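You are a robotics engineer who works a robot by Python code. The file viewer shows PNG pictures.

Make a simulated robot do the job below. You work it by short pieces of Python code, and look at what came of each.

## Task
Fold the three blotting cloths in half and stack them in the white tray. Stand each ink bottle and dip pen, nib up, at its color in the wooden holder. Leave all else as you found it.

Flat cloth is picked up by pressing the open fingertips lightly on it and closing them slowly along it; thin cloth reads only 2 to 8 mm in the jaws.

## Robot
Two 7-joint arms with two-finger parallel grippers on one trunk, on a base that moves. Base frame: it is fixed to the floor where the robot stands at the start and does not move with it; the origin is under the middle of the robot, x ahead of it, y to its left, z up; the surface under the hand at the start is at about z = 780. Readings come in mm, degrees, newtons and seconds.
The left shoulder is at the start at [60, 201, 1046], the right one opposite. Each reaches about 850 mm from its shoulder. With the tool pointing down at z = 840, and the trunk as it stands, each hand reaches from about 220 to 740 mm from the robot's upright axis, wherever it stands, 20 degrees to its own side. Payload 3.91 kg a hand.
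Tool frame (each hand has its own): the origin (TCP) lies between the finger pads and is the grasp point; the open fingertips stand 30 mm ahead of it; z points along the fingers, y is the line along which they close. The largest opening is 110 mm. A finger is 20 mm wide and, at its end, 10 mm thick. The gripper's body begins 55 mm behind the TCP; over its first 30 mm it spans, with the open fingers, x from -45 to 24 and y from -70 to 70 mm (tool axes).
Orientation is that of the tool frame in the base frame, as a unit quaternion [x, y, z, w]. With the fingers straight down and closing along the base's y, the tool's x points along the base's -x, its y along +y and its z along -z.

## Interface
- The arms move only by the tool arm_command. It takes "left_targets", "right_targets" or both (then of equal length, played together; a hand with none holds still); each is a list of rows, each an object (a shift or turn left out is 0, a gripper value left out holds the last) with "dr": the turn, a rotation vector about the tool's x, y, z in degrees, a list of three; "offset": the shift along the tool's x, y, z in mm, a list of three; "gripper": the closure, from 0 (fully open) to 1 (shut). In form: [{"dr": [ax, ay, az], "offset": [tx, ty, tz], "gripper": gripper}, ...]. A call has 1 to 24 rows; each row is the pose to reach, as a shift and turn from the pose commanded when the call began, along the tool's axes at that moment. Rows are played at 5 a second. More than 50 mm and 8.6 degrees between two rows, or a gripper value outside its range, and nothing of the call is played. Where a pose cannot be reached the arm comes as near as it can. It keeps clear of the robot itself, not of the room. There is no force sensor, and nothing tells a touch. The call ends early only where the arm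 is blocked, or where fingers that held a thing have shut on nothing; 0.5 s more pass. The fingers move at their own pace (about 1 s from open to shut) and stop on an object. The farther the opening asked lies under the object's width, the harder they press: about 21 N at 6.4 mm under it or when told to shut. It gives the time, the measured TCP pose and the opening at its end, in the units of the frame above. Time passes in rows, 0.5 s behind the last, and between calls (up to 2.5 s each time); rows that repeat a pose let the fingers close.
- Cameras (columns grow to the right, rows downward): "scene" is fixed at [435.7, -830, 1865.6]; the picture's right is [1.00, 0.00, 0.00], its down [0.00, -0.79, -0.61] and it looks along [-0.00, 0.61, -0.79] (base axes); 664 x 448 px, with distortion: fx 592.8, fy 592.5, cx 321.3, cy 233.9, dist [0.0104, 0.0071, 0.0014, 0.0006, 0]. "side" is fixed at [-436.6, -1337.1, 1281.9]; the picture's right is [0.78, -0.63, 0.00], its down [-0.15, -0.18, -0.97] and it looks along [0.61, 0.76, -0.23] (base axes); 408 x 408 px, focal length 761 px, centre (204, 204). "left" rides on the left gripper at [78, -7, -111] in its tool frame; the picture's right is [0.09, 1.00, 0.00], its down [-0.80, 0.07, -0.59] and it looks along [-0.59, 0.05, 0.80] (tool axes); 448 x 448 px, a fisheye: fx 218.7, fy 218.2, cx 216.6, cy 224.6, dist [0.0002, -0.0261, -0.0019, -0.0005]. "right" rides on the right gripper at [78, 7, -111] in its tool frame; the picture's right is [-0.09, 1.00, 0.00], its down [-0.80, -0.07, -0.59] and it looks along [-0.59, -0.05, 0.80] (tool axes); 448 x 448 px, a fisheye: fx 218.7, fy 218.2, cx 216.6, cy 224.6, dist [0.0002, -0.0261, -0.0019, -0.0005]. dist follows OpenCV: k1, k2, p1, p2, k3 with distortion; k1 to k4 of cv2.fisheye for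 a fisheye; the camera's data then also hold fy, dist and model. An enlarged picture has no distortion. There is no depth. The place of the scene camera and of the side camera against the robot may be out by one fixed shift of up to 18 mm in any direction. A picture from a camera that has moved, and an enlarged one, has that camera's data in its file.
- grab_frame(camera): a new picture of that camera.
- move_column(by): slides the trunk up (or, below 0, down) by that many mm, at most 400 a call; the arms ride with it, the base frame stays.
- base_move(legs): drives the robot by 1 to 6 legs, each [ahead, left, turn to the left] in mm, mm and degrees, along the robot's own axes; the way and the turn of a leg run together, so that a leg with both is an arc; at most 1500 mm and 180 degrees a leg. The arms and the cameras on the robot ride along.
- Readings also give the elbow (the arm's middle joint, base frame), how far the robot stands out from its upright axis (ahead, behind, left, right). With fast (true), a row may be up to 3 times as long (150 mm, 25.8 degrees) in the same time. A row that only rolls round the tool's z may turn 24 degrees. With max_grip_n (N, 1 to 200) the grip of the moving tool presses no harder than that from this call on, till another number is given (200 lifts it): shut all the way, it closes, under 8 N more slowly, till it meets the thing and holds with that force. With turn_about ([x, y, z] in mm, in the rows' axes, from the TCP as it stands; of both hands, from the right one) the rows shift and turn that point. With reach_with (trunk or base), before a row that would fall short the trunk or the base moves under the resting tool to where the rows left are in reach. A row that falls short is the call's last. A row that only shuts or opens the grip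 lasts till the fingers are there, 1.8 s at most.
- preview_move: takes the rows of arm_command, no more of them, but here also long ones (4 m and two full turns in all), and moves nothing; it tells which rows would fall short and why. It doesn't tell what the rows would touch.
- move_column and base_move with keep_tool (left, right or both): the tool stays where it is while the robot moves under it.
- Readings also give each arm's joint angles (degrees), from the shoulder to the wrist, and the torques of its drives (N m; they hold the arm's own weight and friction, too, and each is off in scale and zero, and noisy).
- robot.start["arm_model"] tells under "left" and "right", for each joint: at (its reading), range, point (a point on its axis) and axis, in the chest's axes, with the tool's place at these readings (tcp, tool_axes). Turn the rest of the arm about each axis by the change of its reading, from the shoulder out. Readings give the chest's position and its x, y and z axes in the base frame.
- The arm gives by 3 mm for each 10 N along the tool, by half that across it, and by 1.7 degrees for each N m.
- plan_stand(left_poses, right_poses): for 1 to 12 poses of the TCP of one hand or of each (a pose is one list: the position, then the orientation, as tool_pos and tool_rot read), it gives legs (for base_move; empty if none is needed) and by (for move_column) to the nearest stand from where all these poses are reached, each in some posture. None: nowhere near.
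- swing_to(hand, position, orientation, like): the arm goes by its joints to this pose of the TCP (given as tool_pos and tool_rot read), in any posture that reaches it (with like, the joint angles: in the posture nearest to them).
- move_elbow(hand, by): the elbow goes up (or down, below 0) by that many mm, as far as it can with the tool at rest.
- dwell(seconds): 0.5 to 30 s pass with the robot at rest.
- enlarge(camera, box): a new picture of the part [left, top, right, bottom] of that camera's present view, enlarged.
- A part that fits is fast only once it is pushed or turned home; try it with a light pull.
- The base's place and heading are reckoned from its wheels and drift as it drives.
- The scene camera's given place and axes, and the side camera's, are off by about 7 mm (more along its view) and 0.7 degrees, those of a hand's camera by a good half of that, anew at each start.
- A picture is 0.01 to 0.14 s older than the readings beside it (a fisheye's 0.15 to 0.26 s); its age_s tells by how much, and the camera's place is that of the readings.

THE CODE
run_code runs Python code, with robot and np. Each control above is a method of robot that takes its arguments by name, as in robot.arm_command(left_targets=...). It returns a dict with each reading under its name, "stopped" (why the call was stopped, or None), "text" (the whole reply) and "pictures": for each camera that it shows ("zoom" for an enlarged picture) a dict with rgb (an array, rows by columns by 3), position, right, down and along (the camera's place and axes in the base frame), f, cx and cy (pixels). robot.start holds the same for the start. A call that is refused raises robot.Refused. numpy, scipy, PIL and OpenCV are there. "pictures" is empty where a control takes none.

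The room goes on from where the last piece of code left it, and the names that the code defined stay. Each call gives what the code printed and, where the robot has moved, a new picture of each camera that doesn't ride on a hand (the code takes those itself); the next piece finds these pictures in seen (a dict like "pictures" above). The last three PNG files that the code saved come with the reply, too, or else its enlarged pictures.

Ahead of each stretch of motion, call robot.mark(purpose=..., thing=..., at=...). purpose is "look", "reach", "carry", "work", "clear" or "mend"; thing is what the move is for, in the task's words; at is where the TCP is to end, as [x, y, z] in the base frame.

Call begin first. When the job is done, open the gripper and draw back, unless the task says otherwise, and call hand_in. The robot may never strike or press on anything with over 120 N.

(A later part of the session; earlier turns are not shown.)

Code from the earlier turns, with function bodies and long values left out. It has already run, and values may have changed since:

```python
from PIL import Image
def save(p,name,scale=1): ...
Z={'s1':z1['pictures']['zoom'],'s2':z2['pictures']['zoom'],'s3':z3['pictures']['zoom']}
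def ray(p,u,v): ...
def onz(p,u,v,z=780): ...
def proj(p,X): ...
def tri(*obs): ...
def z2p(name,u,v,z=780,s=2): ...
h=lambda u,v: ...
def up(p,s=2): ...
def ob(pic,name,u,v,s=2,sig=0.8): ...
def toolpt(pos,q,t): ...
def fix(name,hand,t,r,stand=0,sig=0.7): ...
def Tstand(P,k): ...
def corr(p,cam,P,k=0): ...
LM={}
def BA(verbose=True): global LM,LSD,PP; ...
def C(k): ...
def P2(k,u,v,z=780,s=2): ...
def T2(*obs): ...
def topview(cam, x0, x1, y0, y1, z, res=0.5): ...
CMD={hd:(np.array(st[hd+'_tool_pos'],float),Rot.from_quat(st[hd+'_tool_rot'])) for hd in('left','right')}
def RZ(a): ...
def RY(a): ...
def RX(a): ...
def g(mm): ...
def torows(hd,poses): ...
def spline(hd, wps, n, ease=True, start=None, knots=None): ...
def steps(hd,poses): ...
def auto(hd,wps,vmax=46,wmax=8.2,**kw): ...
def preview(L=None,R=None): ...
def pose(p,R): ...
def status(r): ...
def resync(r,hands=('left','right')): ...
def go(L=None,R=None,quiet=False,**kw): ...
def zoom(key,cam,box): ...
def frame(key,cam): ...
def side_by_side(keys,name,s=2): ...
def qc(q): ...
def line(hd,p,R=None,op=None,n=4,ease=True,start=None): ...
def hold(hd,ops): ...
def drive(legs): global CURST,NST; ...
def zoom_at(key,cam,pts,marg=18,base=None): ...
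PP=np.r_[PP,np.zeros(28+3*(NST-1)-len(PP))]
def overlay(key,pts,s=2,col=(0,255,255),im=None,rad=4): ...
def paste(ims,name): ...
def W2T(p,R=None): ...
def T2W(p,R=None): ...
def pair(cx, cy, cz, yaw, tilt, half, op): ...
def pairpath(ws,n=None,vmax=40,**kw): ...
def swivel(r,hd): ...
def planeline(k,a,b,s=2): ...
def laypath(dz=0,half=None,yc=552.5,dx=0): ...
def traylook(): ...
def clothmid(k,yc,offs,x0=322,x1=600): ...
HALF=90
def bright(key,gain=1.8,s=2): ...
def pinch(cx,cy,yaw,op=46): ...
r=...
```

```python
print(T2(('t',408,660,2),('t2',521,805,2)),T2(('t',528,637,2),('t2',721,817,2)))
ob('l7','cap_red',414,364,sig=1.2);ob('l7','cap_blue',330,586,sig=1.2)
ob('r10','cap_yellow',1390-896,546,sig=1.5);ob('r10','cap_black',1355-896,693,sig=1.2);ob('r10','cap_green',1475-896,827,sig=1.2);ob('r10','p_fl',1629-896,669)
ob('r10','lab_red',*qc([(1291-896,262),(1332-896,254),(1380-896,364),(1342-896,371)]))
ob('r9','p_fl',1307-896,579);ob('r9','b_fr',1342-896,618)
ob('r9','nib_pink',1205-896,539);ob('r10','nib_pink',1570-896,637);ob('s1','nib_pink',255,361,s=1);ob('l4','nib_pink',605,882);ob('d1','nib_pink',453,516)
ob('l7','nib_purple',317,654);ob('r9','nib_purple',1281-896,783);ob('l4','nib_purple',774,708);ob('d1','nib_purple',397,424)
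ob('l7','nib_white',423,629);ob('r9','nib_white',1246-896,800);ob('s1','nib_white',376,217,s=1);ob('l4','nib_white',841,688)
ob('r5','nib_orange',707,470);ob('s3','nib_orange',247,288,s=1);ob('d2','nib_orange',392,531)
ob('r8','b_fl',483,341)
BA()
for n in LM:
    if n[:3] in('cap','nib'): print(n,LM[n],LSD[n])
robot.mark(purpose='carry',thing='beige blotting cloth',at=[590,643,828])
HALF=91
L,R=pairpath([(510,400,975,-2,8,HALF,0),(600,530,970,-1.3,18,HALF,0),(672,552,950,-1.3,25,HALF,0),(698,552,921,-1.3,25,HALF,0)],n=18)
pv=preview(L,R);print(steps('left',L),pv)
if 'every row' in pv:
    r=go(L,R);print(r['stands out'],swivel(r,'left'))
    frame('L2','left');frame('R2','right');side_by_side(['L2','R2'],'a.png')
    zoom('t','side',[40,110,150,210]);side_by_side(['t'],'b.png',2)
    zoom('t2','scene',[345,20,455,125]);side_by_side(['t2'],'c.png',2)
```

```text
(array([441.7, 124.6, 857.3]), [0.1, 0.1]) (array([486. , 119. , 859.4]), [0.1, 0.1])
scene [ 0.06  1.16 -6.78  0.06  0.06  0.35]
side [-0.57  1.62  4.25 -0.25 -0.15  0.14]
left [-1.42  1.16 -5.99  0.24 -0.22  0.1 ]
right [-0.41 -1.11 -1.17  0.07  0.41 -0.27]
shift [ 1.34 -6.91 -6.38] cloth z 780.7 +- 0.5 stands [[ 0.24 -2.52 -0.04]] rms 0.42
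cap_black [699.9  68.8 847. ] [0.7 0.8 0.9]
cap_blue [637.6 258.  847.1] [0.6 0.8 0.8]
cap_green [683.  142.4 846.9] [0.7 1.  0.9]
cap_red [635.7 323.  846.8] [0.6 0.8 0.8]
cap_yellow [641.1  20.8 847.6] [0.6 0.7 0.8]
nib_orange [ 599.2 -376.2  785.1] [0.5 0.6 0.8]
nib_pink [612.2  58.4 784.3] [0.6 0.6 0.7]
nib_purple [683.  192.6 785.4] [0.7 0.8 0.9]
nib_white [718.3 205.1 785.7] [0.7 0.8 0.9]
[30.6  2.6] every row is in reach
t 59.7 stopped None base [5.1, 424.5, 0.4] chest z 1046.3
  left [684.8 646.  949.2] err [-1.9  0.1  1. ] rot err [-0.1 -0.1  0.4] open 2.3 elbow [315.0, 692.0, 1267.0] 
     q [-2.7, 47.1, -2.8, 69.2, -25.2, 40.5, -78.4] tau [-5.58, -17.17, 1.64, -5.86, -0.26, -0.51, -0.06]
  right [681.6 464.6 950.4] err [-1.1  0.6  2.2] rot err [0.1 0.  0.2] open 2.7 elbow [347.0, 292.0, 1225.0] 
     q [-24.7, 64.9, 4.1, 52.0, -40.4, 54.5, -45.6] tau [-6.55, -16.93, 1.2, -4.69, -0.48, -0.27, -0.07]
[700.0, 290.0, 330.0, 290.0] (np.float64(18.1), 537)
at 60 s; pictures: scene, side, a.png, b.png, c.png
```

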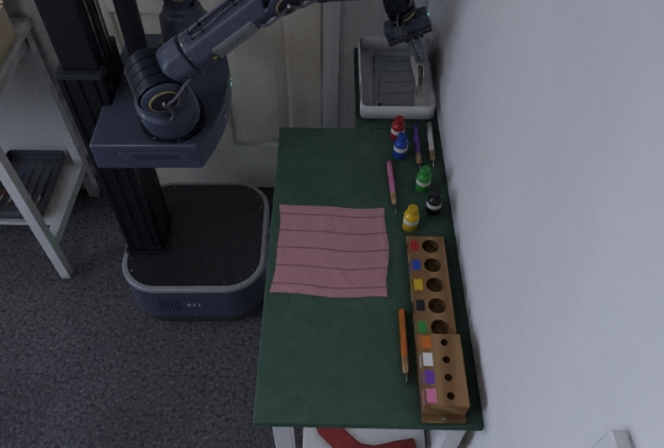

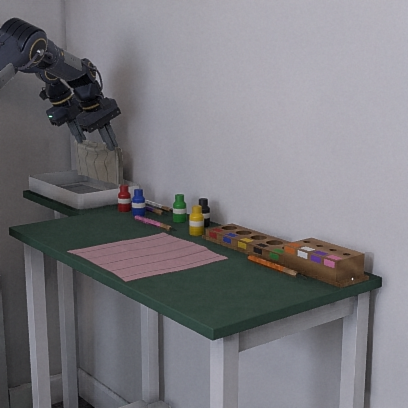

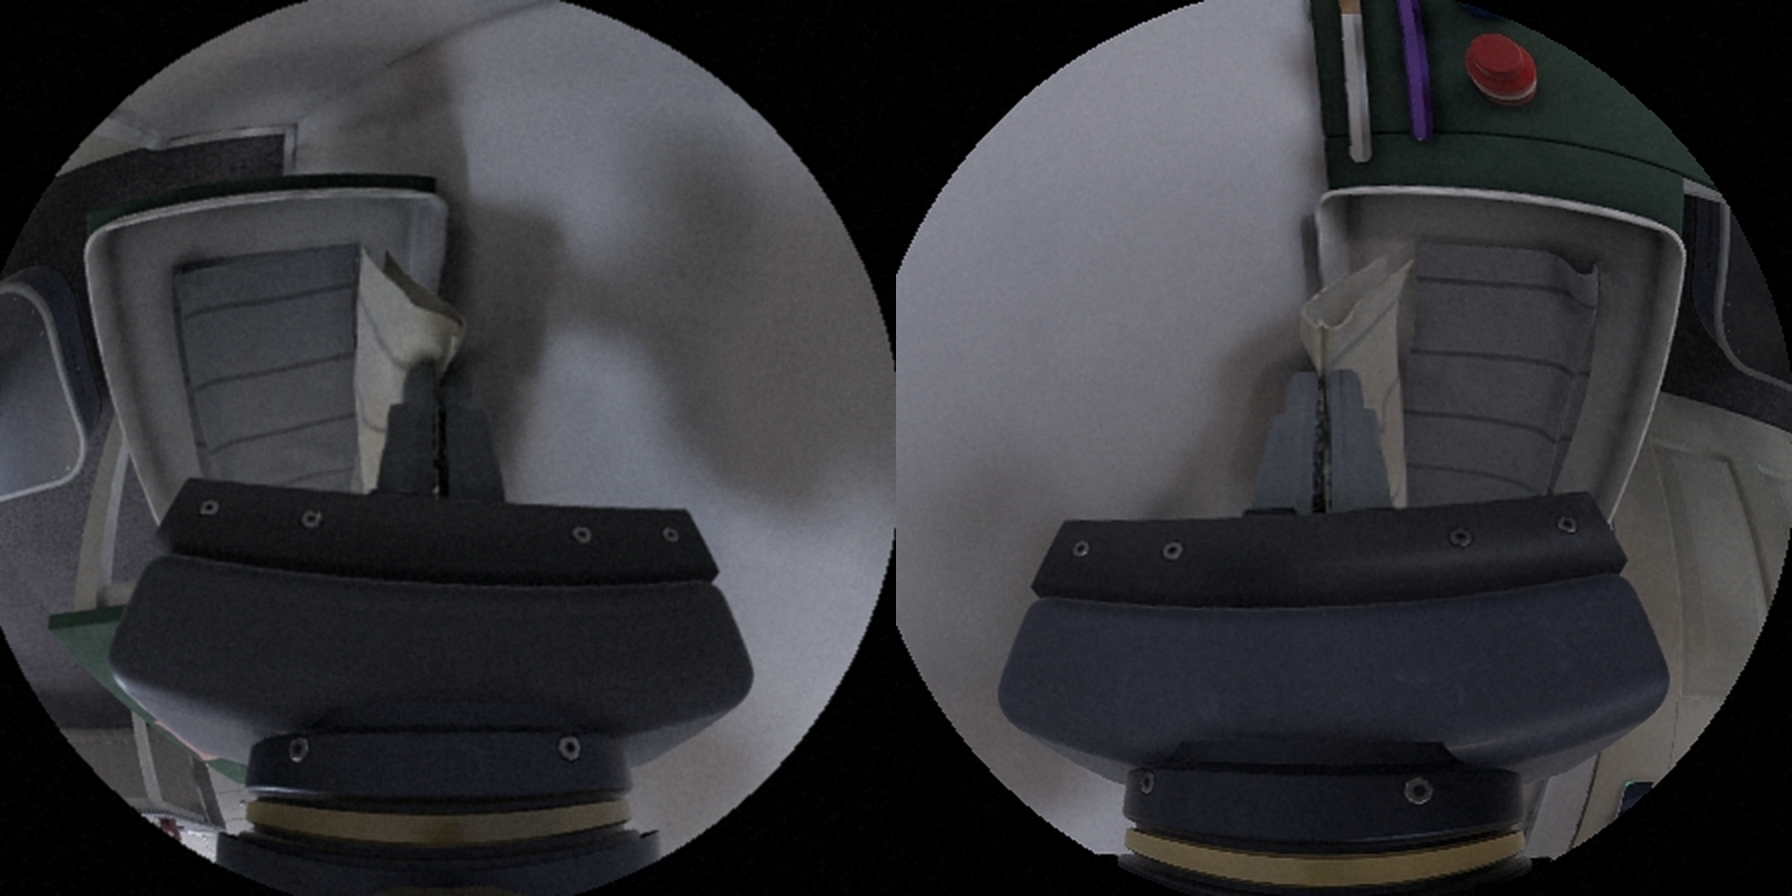

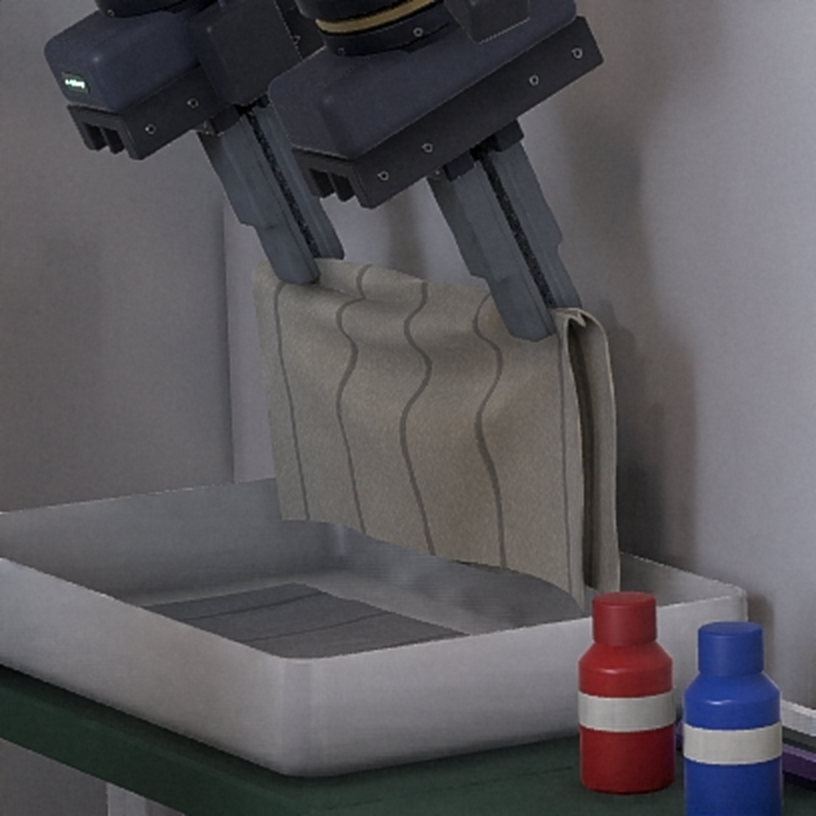

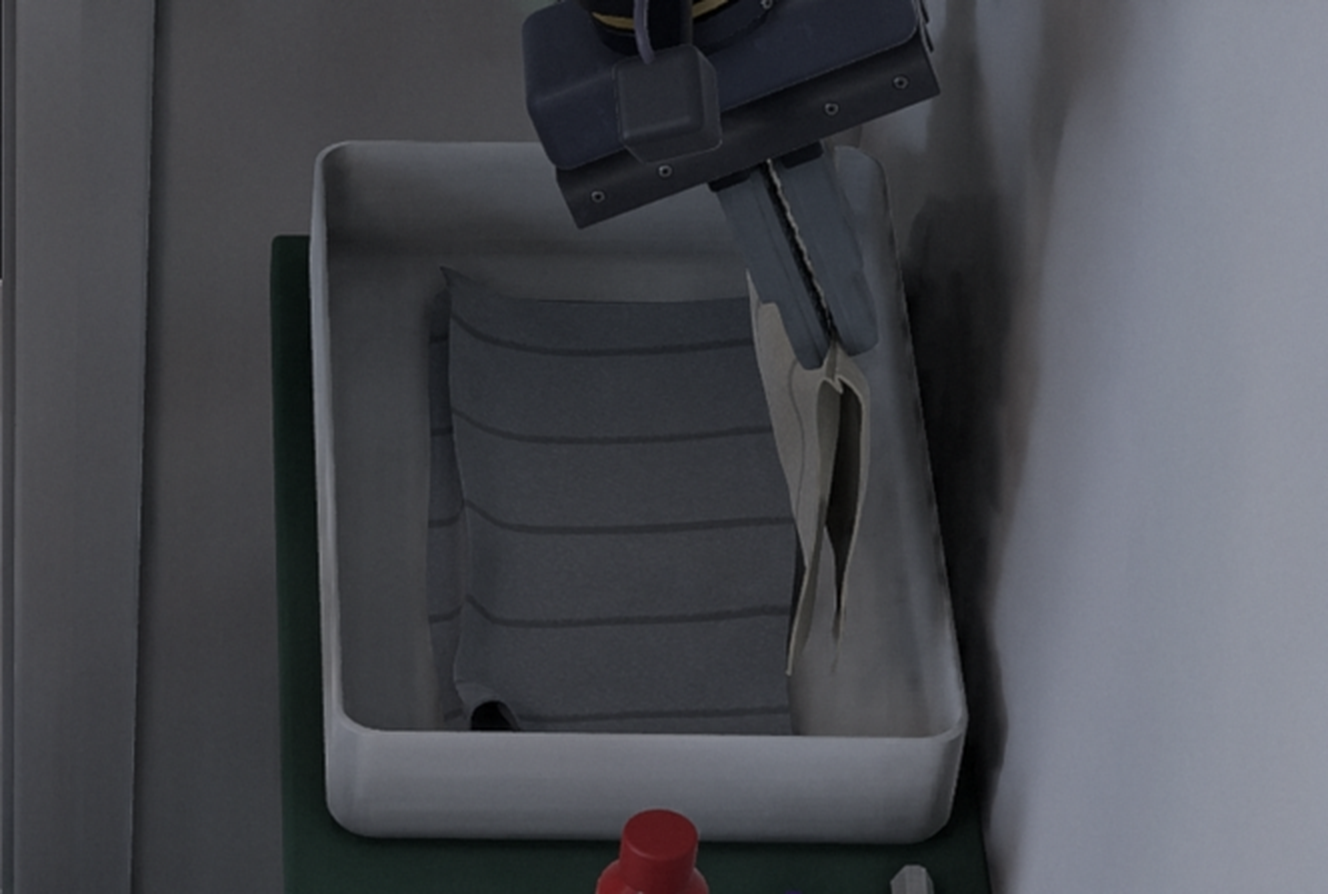

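```python
pts=[(716,908,25),(716,896,25),(702,886,25),(682,875,26),(657,853,28),(630,828,30),(612,811,32),(600,803,33)]
L,R=pairpath([(x,552,z,-1.3,t,HALF-.5,0) for x,z,t in pts],n=19)
print(steps('left',L),preview(L,R))
r=go(L,R);print(r['stands out'],swivel(r,'left'))
traylook()
```

```text
[12.7  0.9] every row is in reach
t 64.0 stopped None base [5.1, 424.5, 0.4] chest z 1046.3
  left [583.6 646.  829.5] err [-1.4  0.6  1.3] rot err [-0.1 -0.  -0. ] open 2.3 elbow [316.0, 642.0, 1275.0] 
     q [-13.9, 49.3, -25.8, 103.0, -31.0, -4.2, -63.6] tau [-4.69, -14.32, 0.23, -3.75, -0.03, -0.47, -0.07]
  right [579.5 464.8 829.7] err [-1.5  0.3  1.5] rot err [0.2 0.  0.3] open 2.7 elbow [295.0, 372.0, 1247.0] 
     q [-42.8, 66.1, -21.3, 87.9, -56.5, 17.9, -5.0] tau [-5.52, -14.62, -0.91, -3.31, -0.35, 0.0, -0.08]
[600.0, 290.0, 330.0, 300.0] (np.float64(0.7), 406)
at 64 s; pictures: scene, side, a.png, b.png, c.png
```

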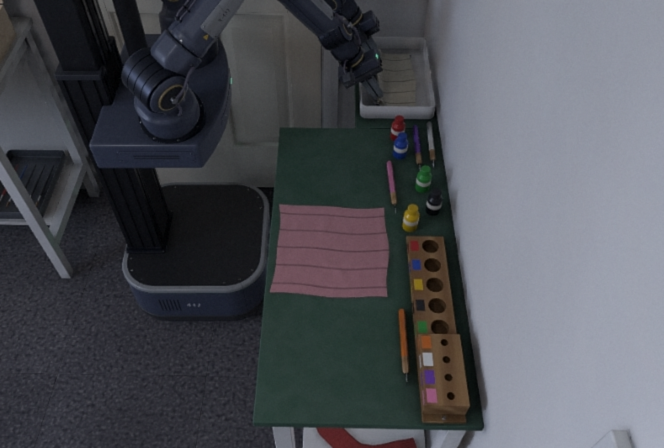

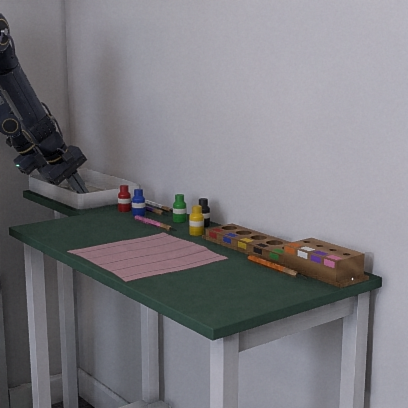

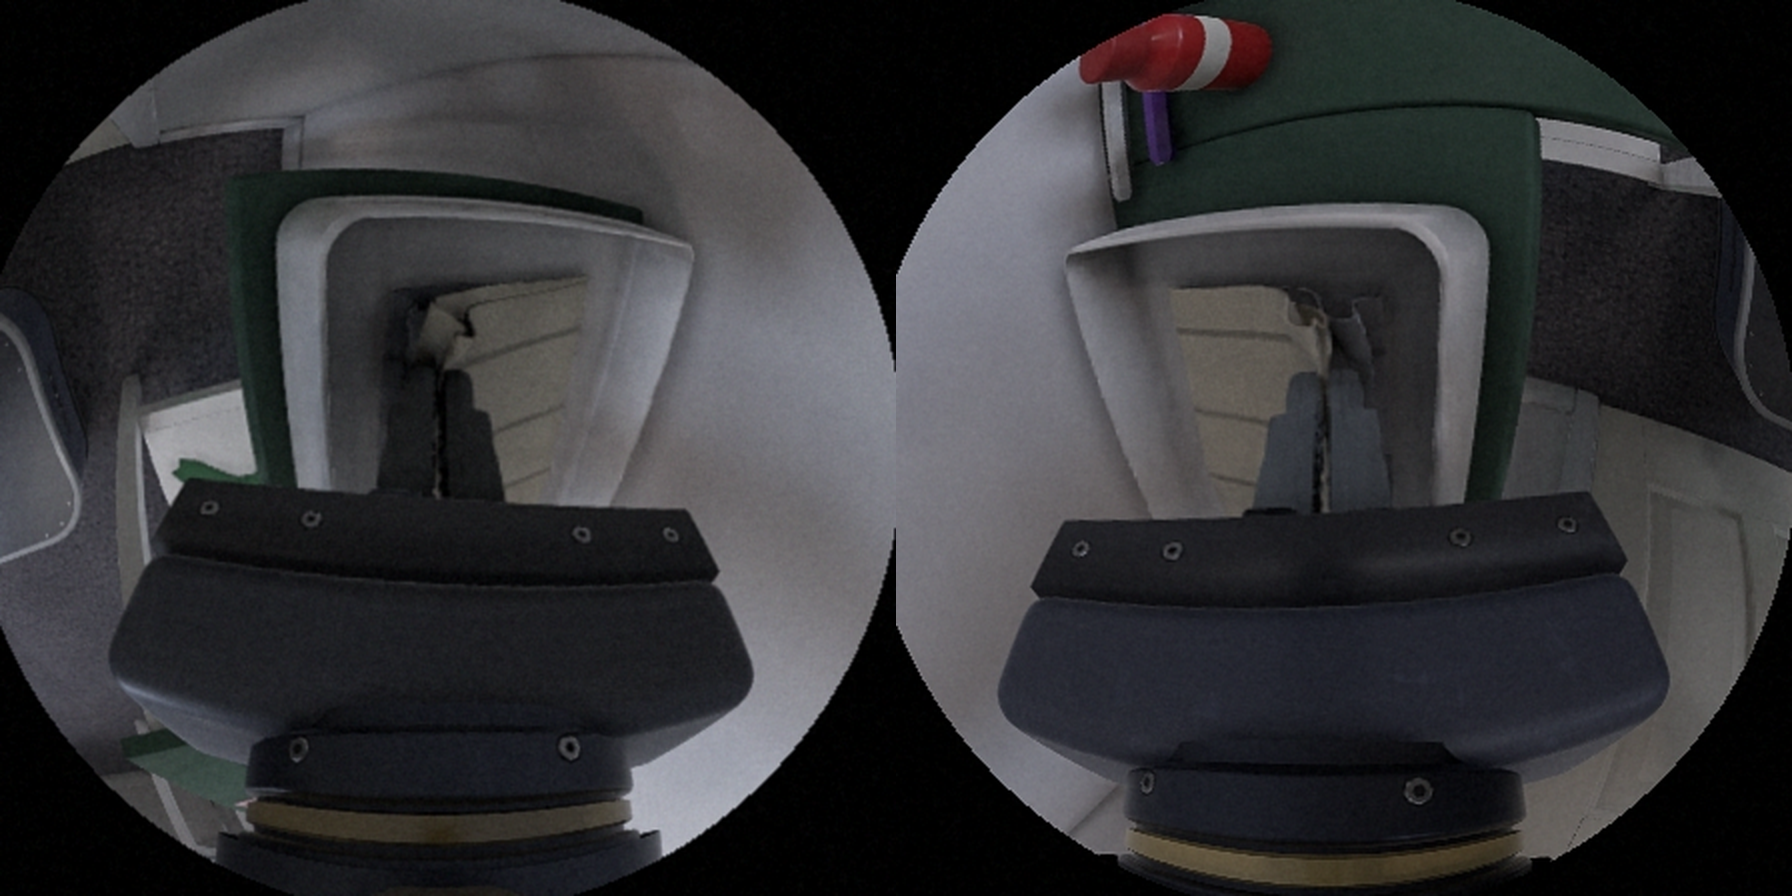

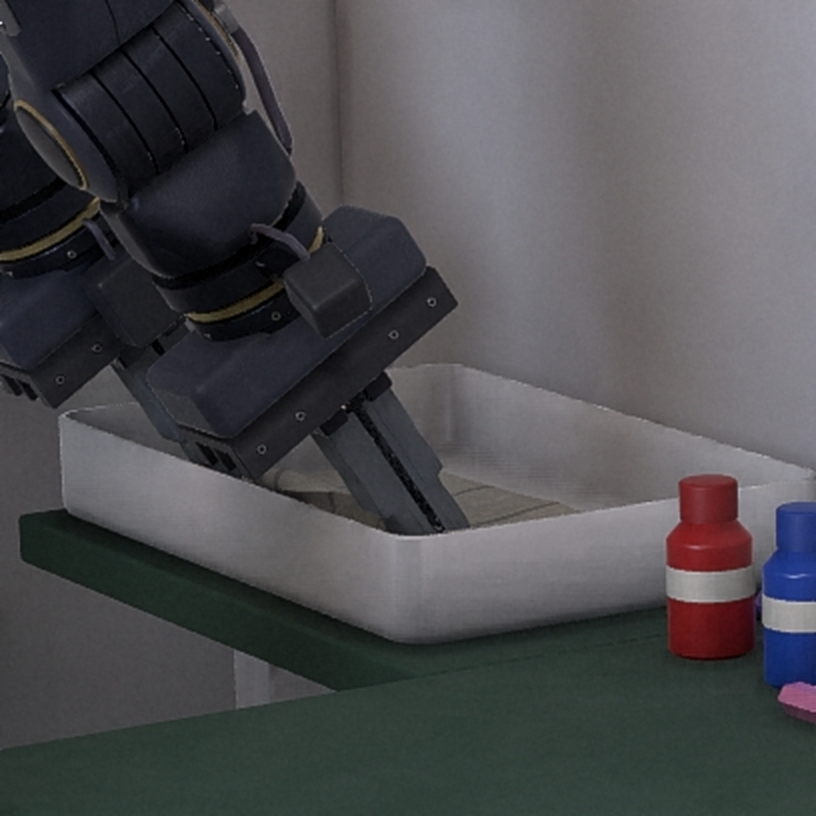

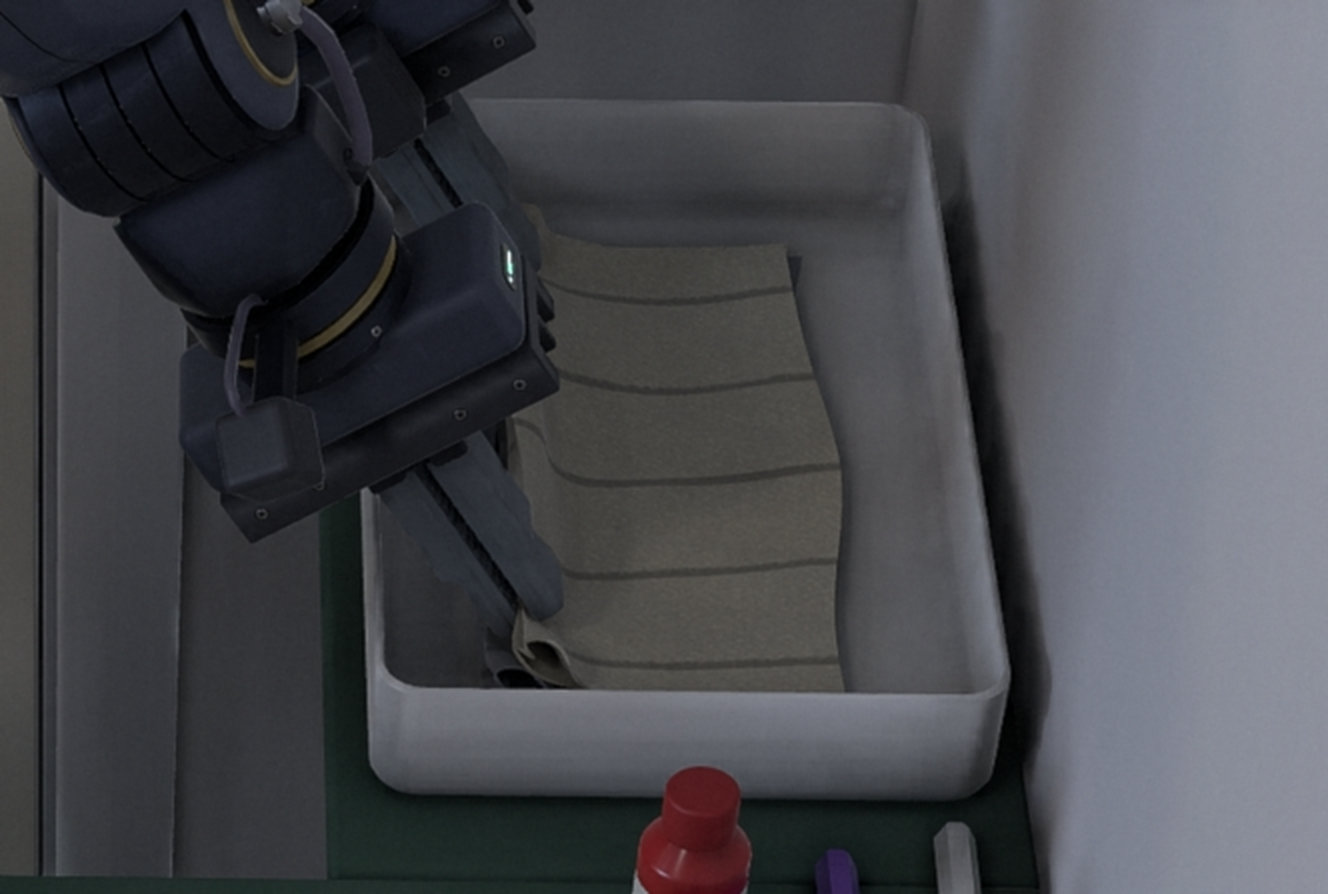

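```python
robot.mark(purpose='clear',thing='beige blotting cloth',at=[570,640,900])
r=go(hold('left',[14]),hold('right',[14]),quiet=True)
L1,R1=pairpath([(591,552,808,-1.3,27,HALF-.5,16),(584,552,828,-1.3,22,HALF-.5,18),(574,546,868,-1.5,17,HALF,24)],n=6,ease=False)
r=go(L1,R1,quiet=True)
robot.mark(purpose='reach',thing='pink blotting cloth',at=[462,44,811])
HALF=90
L,R=pairpath([(530,470,890,-2,10,HALF,34),(475,280,865,-3,2,HALF,46),(463,195,825,-3,0,HALF,46)],n=13)
print(steps('left',L),preview(L,R))
r=go(L,R,quiet=True)
r=drive([[-4,-240,0]])
zoom('t4','scene',[355,40,445,120]);bright('t4',1.5).save('a.png')
PP=np.r_[PP,PP[-3:]*0]
frame('L2','left');frame('R2','right');side_by_side(['L2','R2'],'b.png')
```

```text
[37.2  2.7] every row is in reach
t 73.4 stopped None base [6.1, 180.9, 0.2] chest z 1045.9
  left [461.4  43.8 855.5] err [-1.  -0.2  0.3] rot err [-0.  -0.2  0.2] open 45.2 elbow [300.0, 243.0, 1245.0] 
     q [-40.0, 65.7, -1.4, 74.4, -17.8, 53.9, -41.4] tau [-4.5, -17.56, 1.63, -4.93, -0.05, 0.01, -0.05]
  right [ 451.9 -135.2  856. ] err [-1.7  0.8  1.7] rot err [ 0.2 -0.   0.2] open 45.6 elbow [242.0, -169.0, 1293.0] 
     q [16.7, 33.3, 2.7, 103.8, -31.8, 42.2, -77.8] tau [-4.89, -11.17, 1.98, -2.78, -0.05, -0.04, -0.02]
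at 73 s; pictures: scene, side, a.png, b.png
```

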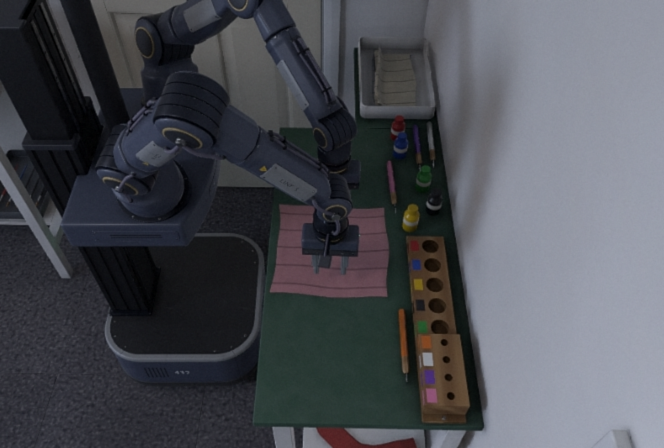

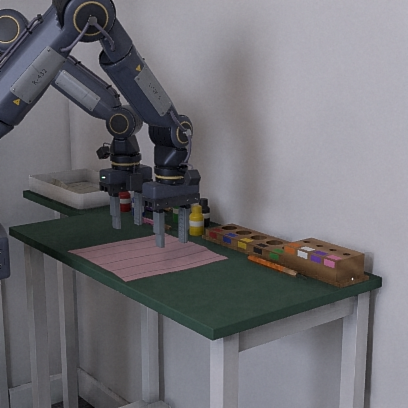

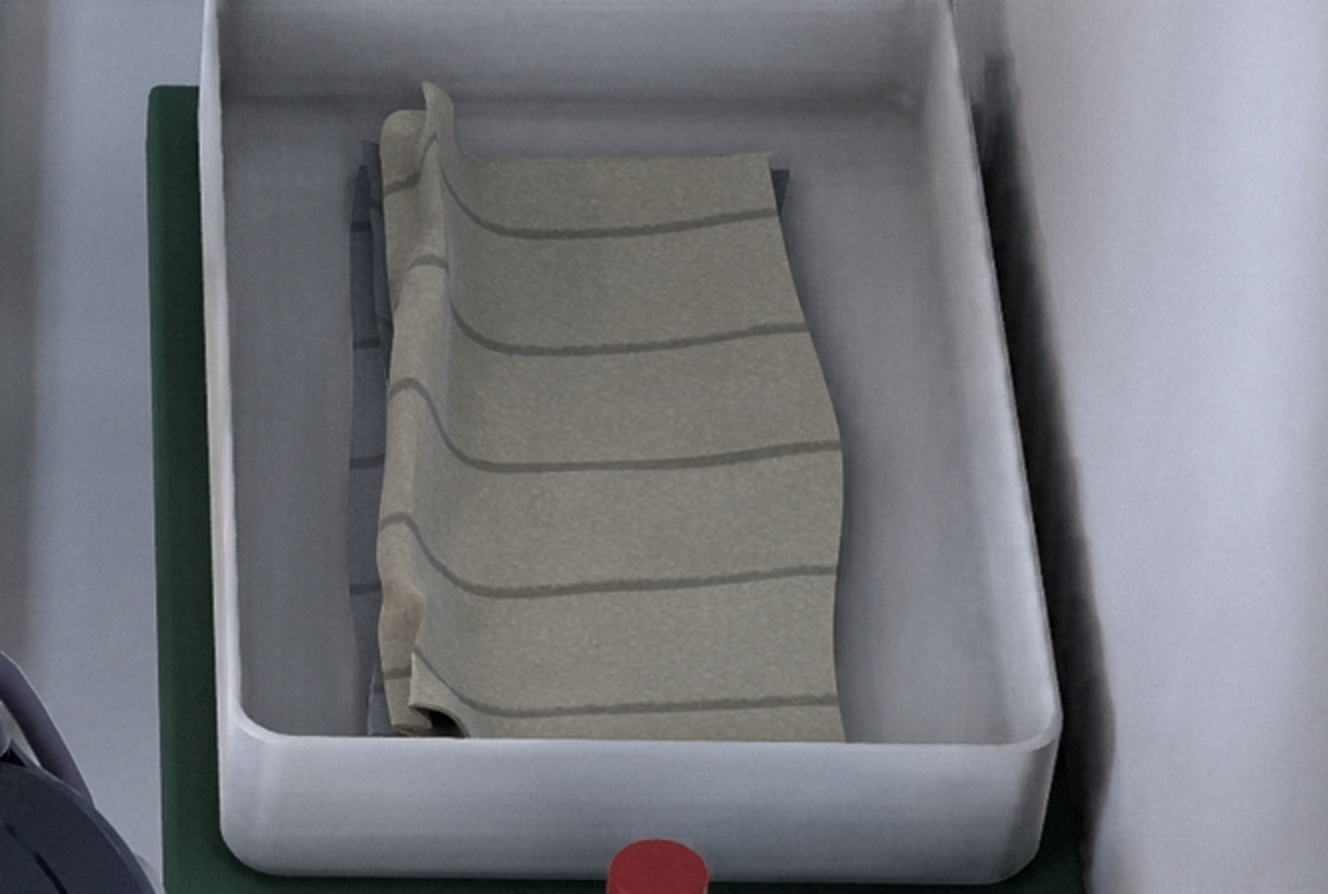

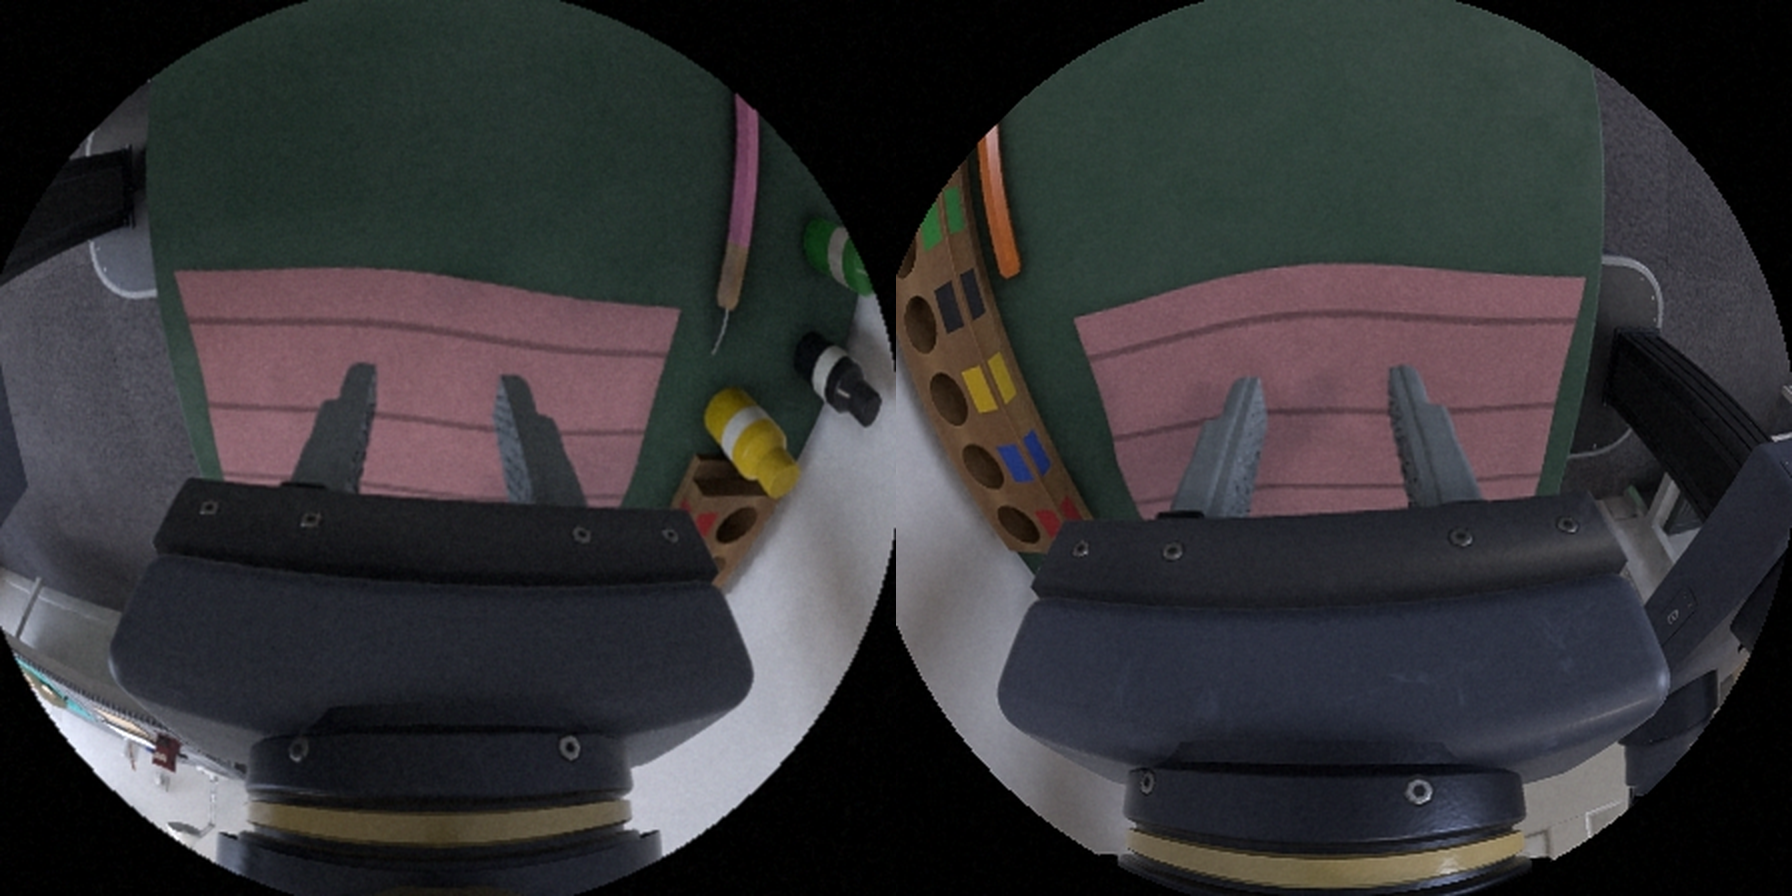

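```python
r6_=r
zoom('t5','side',[40,165,110,205]);bright('t5',1.6).save('a.png')
zoom('l8','left',[320,120,440,275]);zoom('r12','right',[5,110,105,280]);zoom('l9','left',[70,110,150,170]);zoom('r13','right',[305,110,365,170])
paste([overlay('l8',LM.values()),overlay('r12',LM.values())],'b.png');paste([overlay('l9',LM.values()),overlay('r13',LM.values())],'c.png')
```

```text
at 73 s; pictures: a.png, b.png, c.png
```

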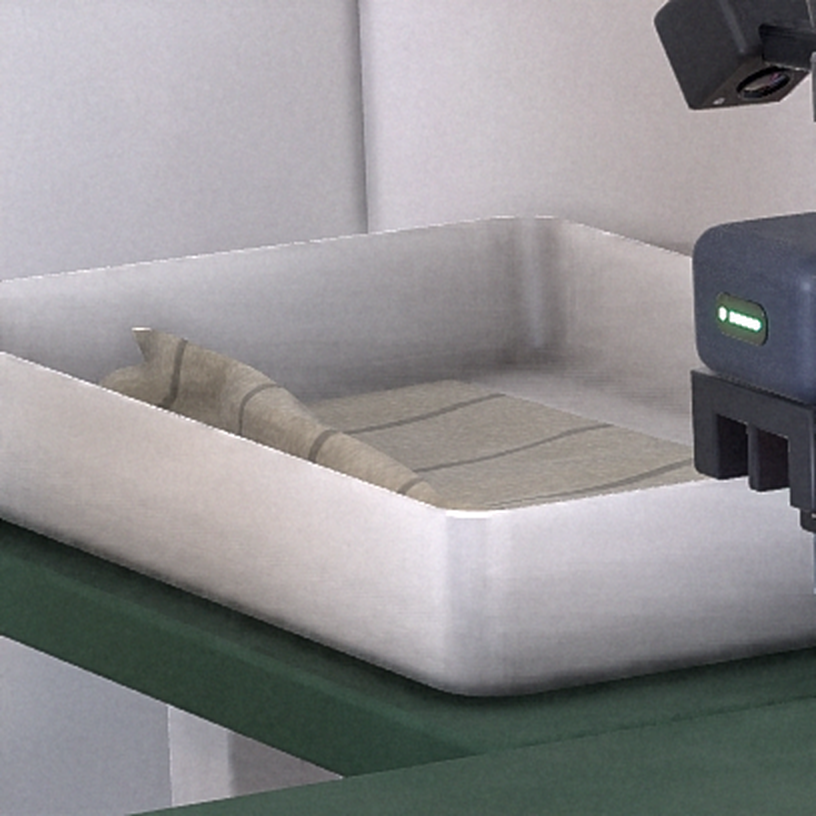

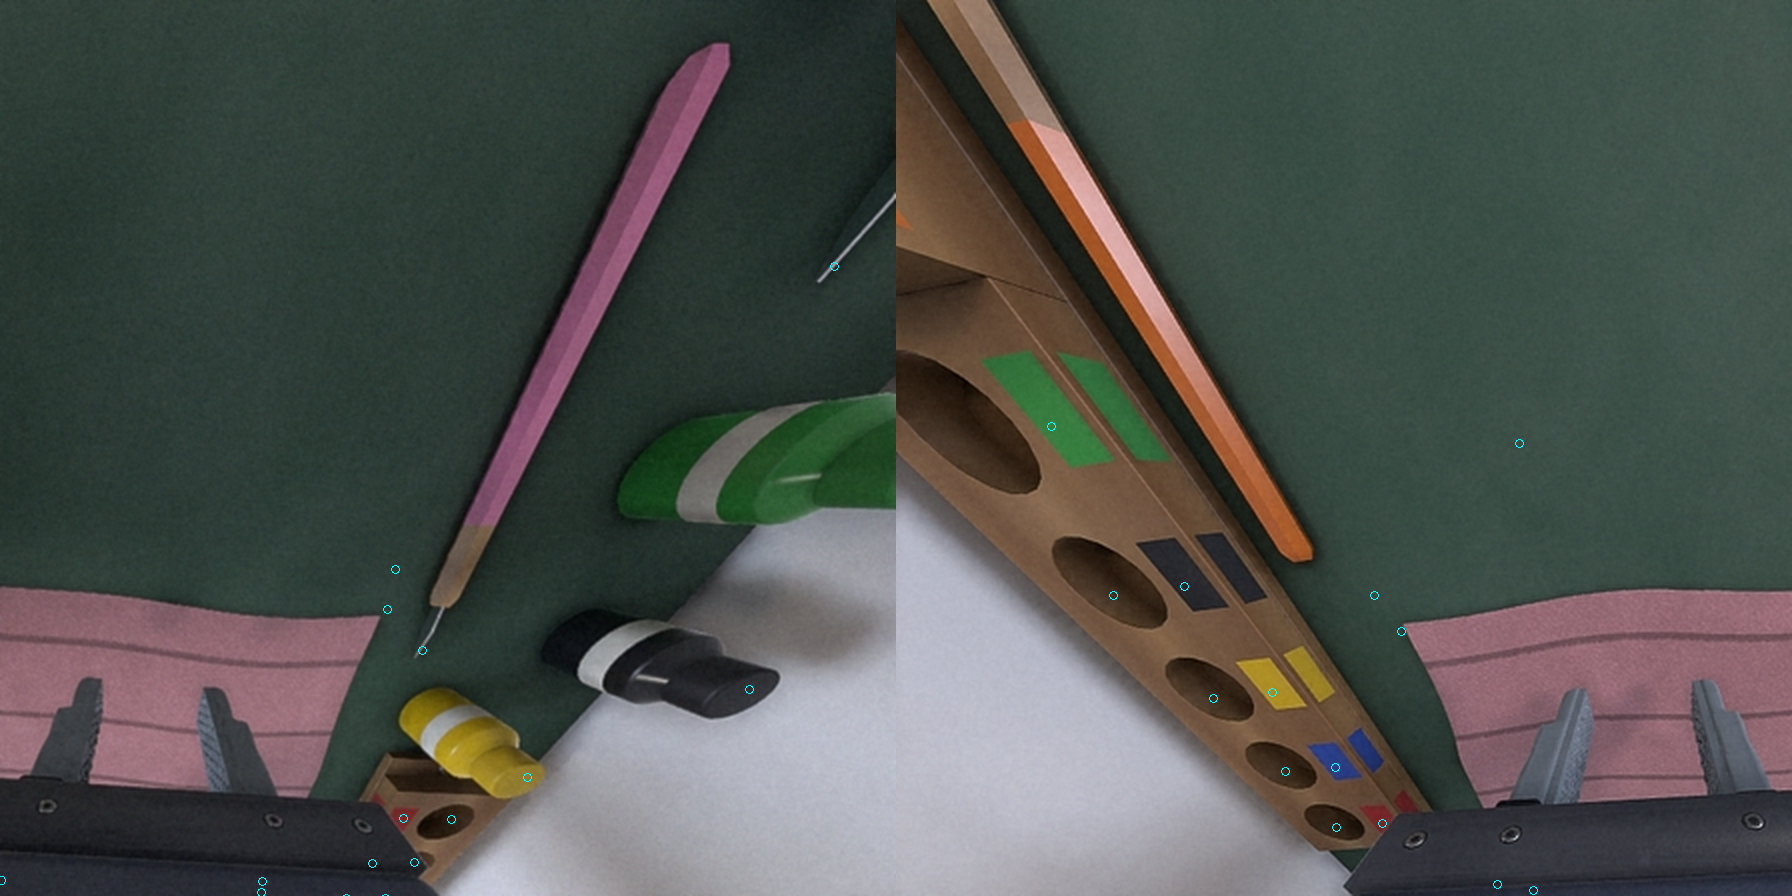

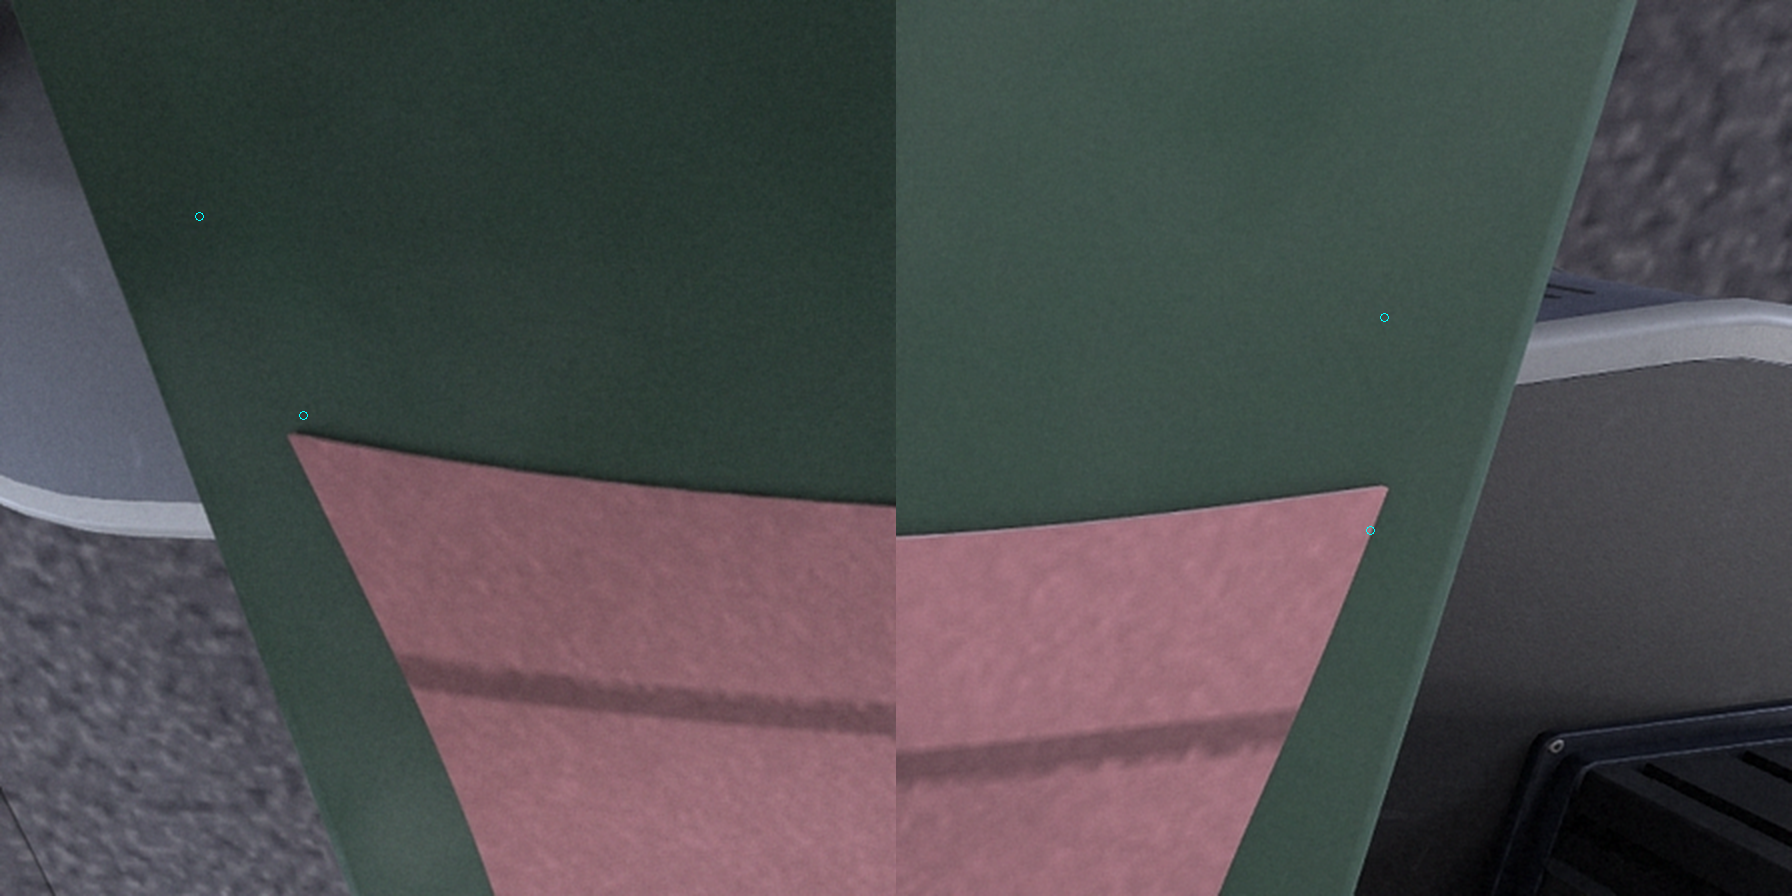

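```python
for n,q in dict(p_fl=(380,616),nib_pink=(415,657),nib_purple=(819,282)).items(): ob('l8',n,*q)
ob('l8','cap_black',742,693,sig=1.5);ob('l8','cap_yellow',522,780,sig=1.5)
sh=lambda q:[(u-896,v) for u,v in q]
ob('r12','p_fr',1404-896,624)
for n,q in dict(green=[(981,359),(1033,350),(1114,460),(1070,469)],black=[(1136,542),(1177,537),(1229,607),(1193,611)],yellow=[(1236,661),(1269,658),(1307,707),(1276,710)],blue=[(1308,745),(1336,742),(1363,778),(1337,780)]).items(): ob('r12','lab_'+n,*qc(sh(q)))
ob('l9','p_nl',288,435,sig=2);ob('r13','p_nr',1389-896,487,sig=2)
BA()
print('tip',T2(('t5',134,329,2),('t4',424,83,2)),'stripe2',T2(('t5',268,385,2),('t4',435,260,2)),'stripe3',T2(('t5',330,432,2),('t4',408,383,2)),'far corner',T2(('t5',455,380,2),('t4',768,154,2)))
print(P2('t4',350,460,790),P2('t4',842,450,790),P2('t4',845,740,790))
```

```text
scene [-0.3   1.08 -6.65  0.08  0.07  0.34]
side [-0.2   1.63  4.79 -0.25 -0.18  0.12]
left [-1.51  0.76 -5.74  0.19 -0.19  0.09]
right [-0.38 -0.68 -1.29  0.15  0.43 -0.26]
shift [ 1.44 -7.26 -6.6 ] cloth z 780.6 +- 0.5 stands [[ 0.04 -2.04 -0.08]
 [ 2.27  3.19  0.04]] rms 0.49
tip (array([605.4, 672.3, 815.7]), [0.2, 0.2]) stripe2 (array([603.9, 599.3, 813.2]), [0.3, 0.3]) stripe3 (array([594.4, 551.4, 810.7]), [0.2, 0.2]) far corner (array([700.5, 678.4, 788.7]), [0.1, 0.1])
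[580.8 547.  790. ] [707.5 550.5 790. ] [697.  437.1 790. ]
at 73 s; pictures: none, as the robot has not moved
```

```python
def pinch(cx,cy,yaw,op=46,zs=(786,780.8,778.2)):
    P=[pair(cx,cy,z,yaw,0,HALF,op) for z in zs]
    r=go([(p[0][0],p[0][1],g(op)) for p in P],[(p[1][0],p[1][1],g(op)) for p in P],quiet=True)
    e=[r[hd+'_tool_pos'][2]-CMD[hd][0][2] for hd in('left','right')]; print('press',np.round(e,1))
    if min(e)<1.8 or max(e)>5: status(r); return None
    robot.mark(purpose='work',thing='pink blotting cloth',at=[462,44,990])
    ops=[38,30,22,14,7,0]
    r=go(hold('left',ops),hold('right',ops),quiet=True); print('openings',r['left_opening'],r['right_opening'])
    return r
r=pinch(458.2,-46,-3.0,zs=(814,798,786,780.8,778.2))
if r and min(r['left_opening'],r['right_opening'])>1.5:
    L,R=pairpath([(458.2,-46,900,-3,0,HALF+.3,0),(463,-30,960,-3,0,HALF+.5,0)],n=10)
    r=go(L,R)
frame('L2','left');frame('R2','right');side_by_side(['L2','R2'],'a.png')
zoom('t','side',[90,130,220,250]);side_by_side(['t'],'b.png',2)
zoom('t2','scene',[295,180,375,265]);side_by_side(['t2'],'c.png',1)
```

```text
press [3.  3.1]
openings 6.2 6.6
t 85.2 stopped None base [6.1, 181.0, 0.2] chest z 1045.9
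  left [464.   57.2 990.9] err [-1.5 -0.   0.9] rot err [-0.1 -0.4 -0. ] open 2.7 elbow [267.0, 282.0, 1298.0] 
     q [-41.3, 53.2, 0.9, 70.0, -16.7, 70.8, -43.8] tau [-4.52, -16.37, 1.5, -5.54, -0.21, 0.05, -0.01]
  right [ 454.8 -123.   992.1] err [-1.1  0.5  2.1] rot err [0.6 0.1 0.1] open 2.7 elbow [175.0, -155.0, 1337.0] 
     q [12.9, 19.5, 8.2, 97.4, -25.0, 63.6, -80.8] tau [-4.05, -9.49, 1.9, -4.19, -0.13, 0.07, -0.1]
at 86 s; pictures: scene, side, a.png, b.png, c.png
```

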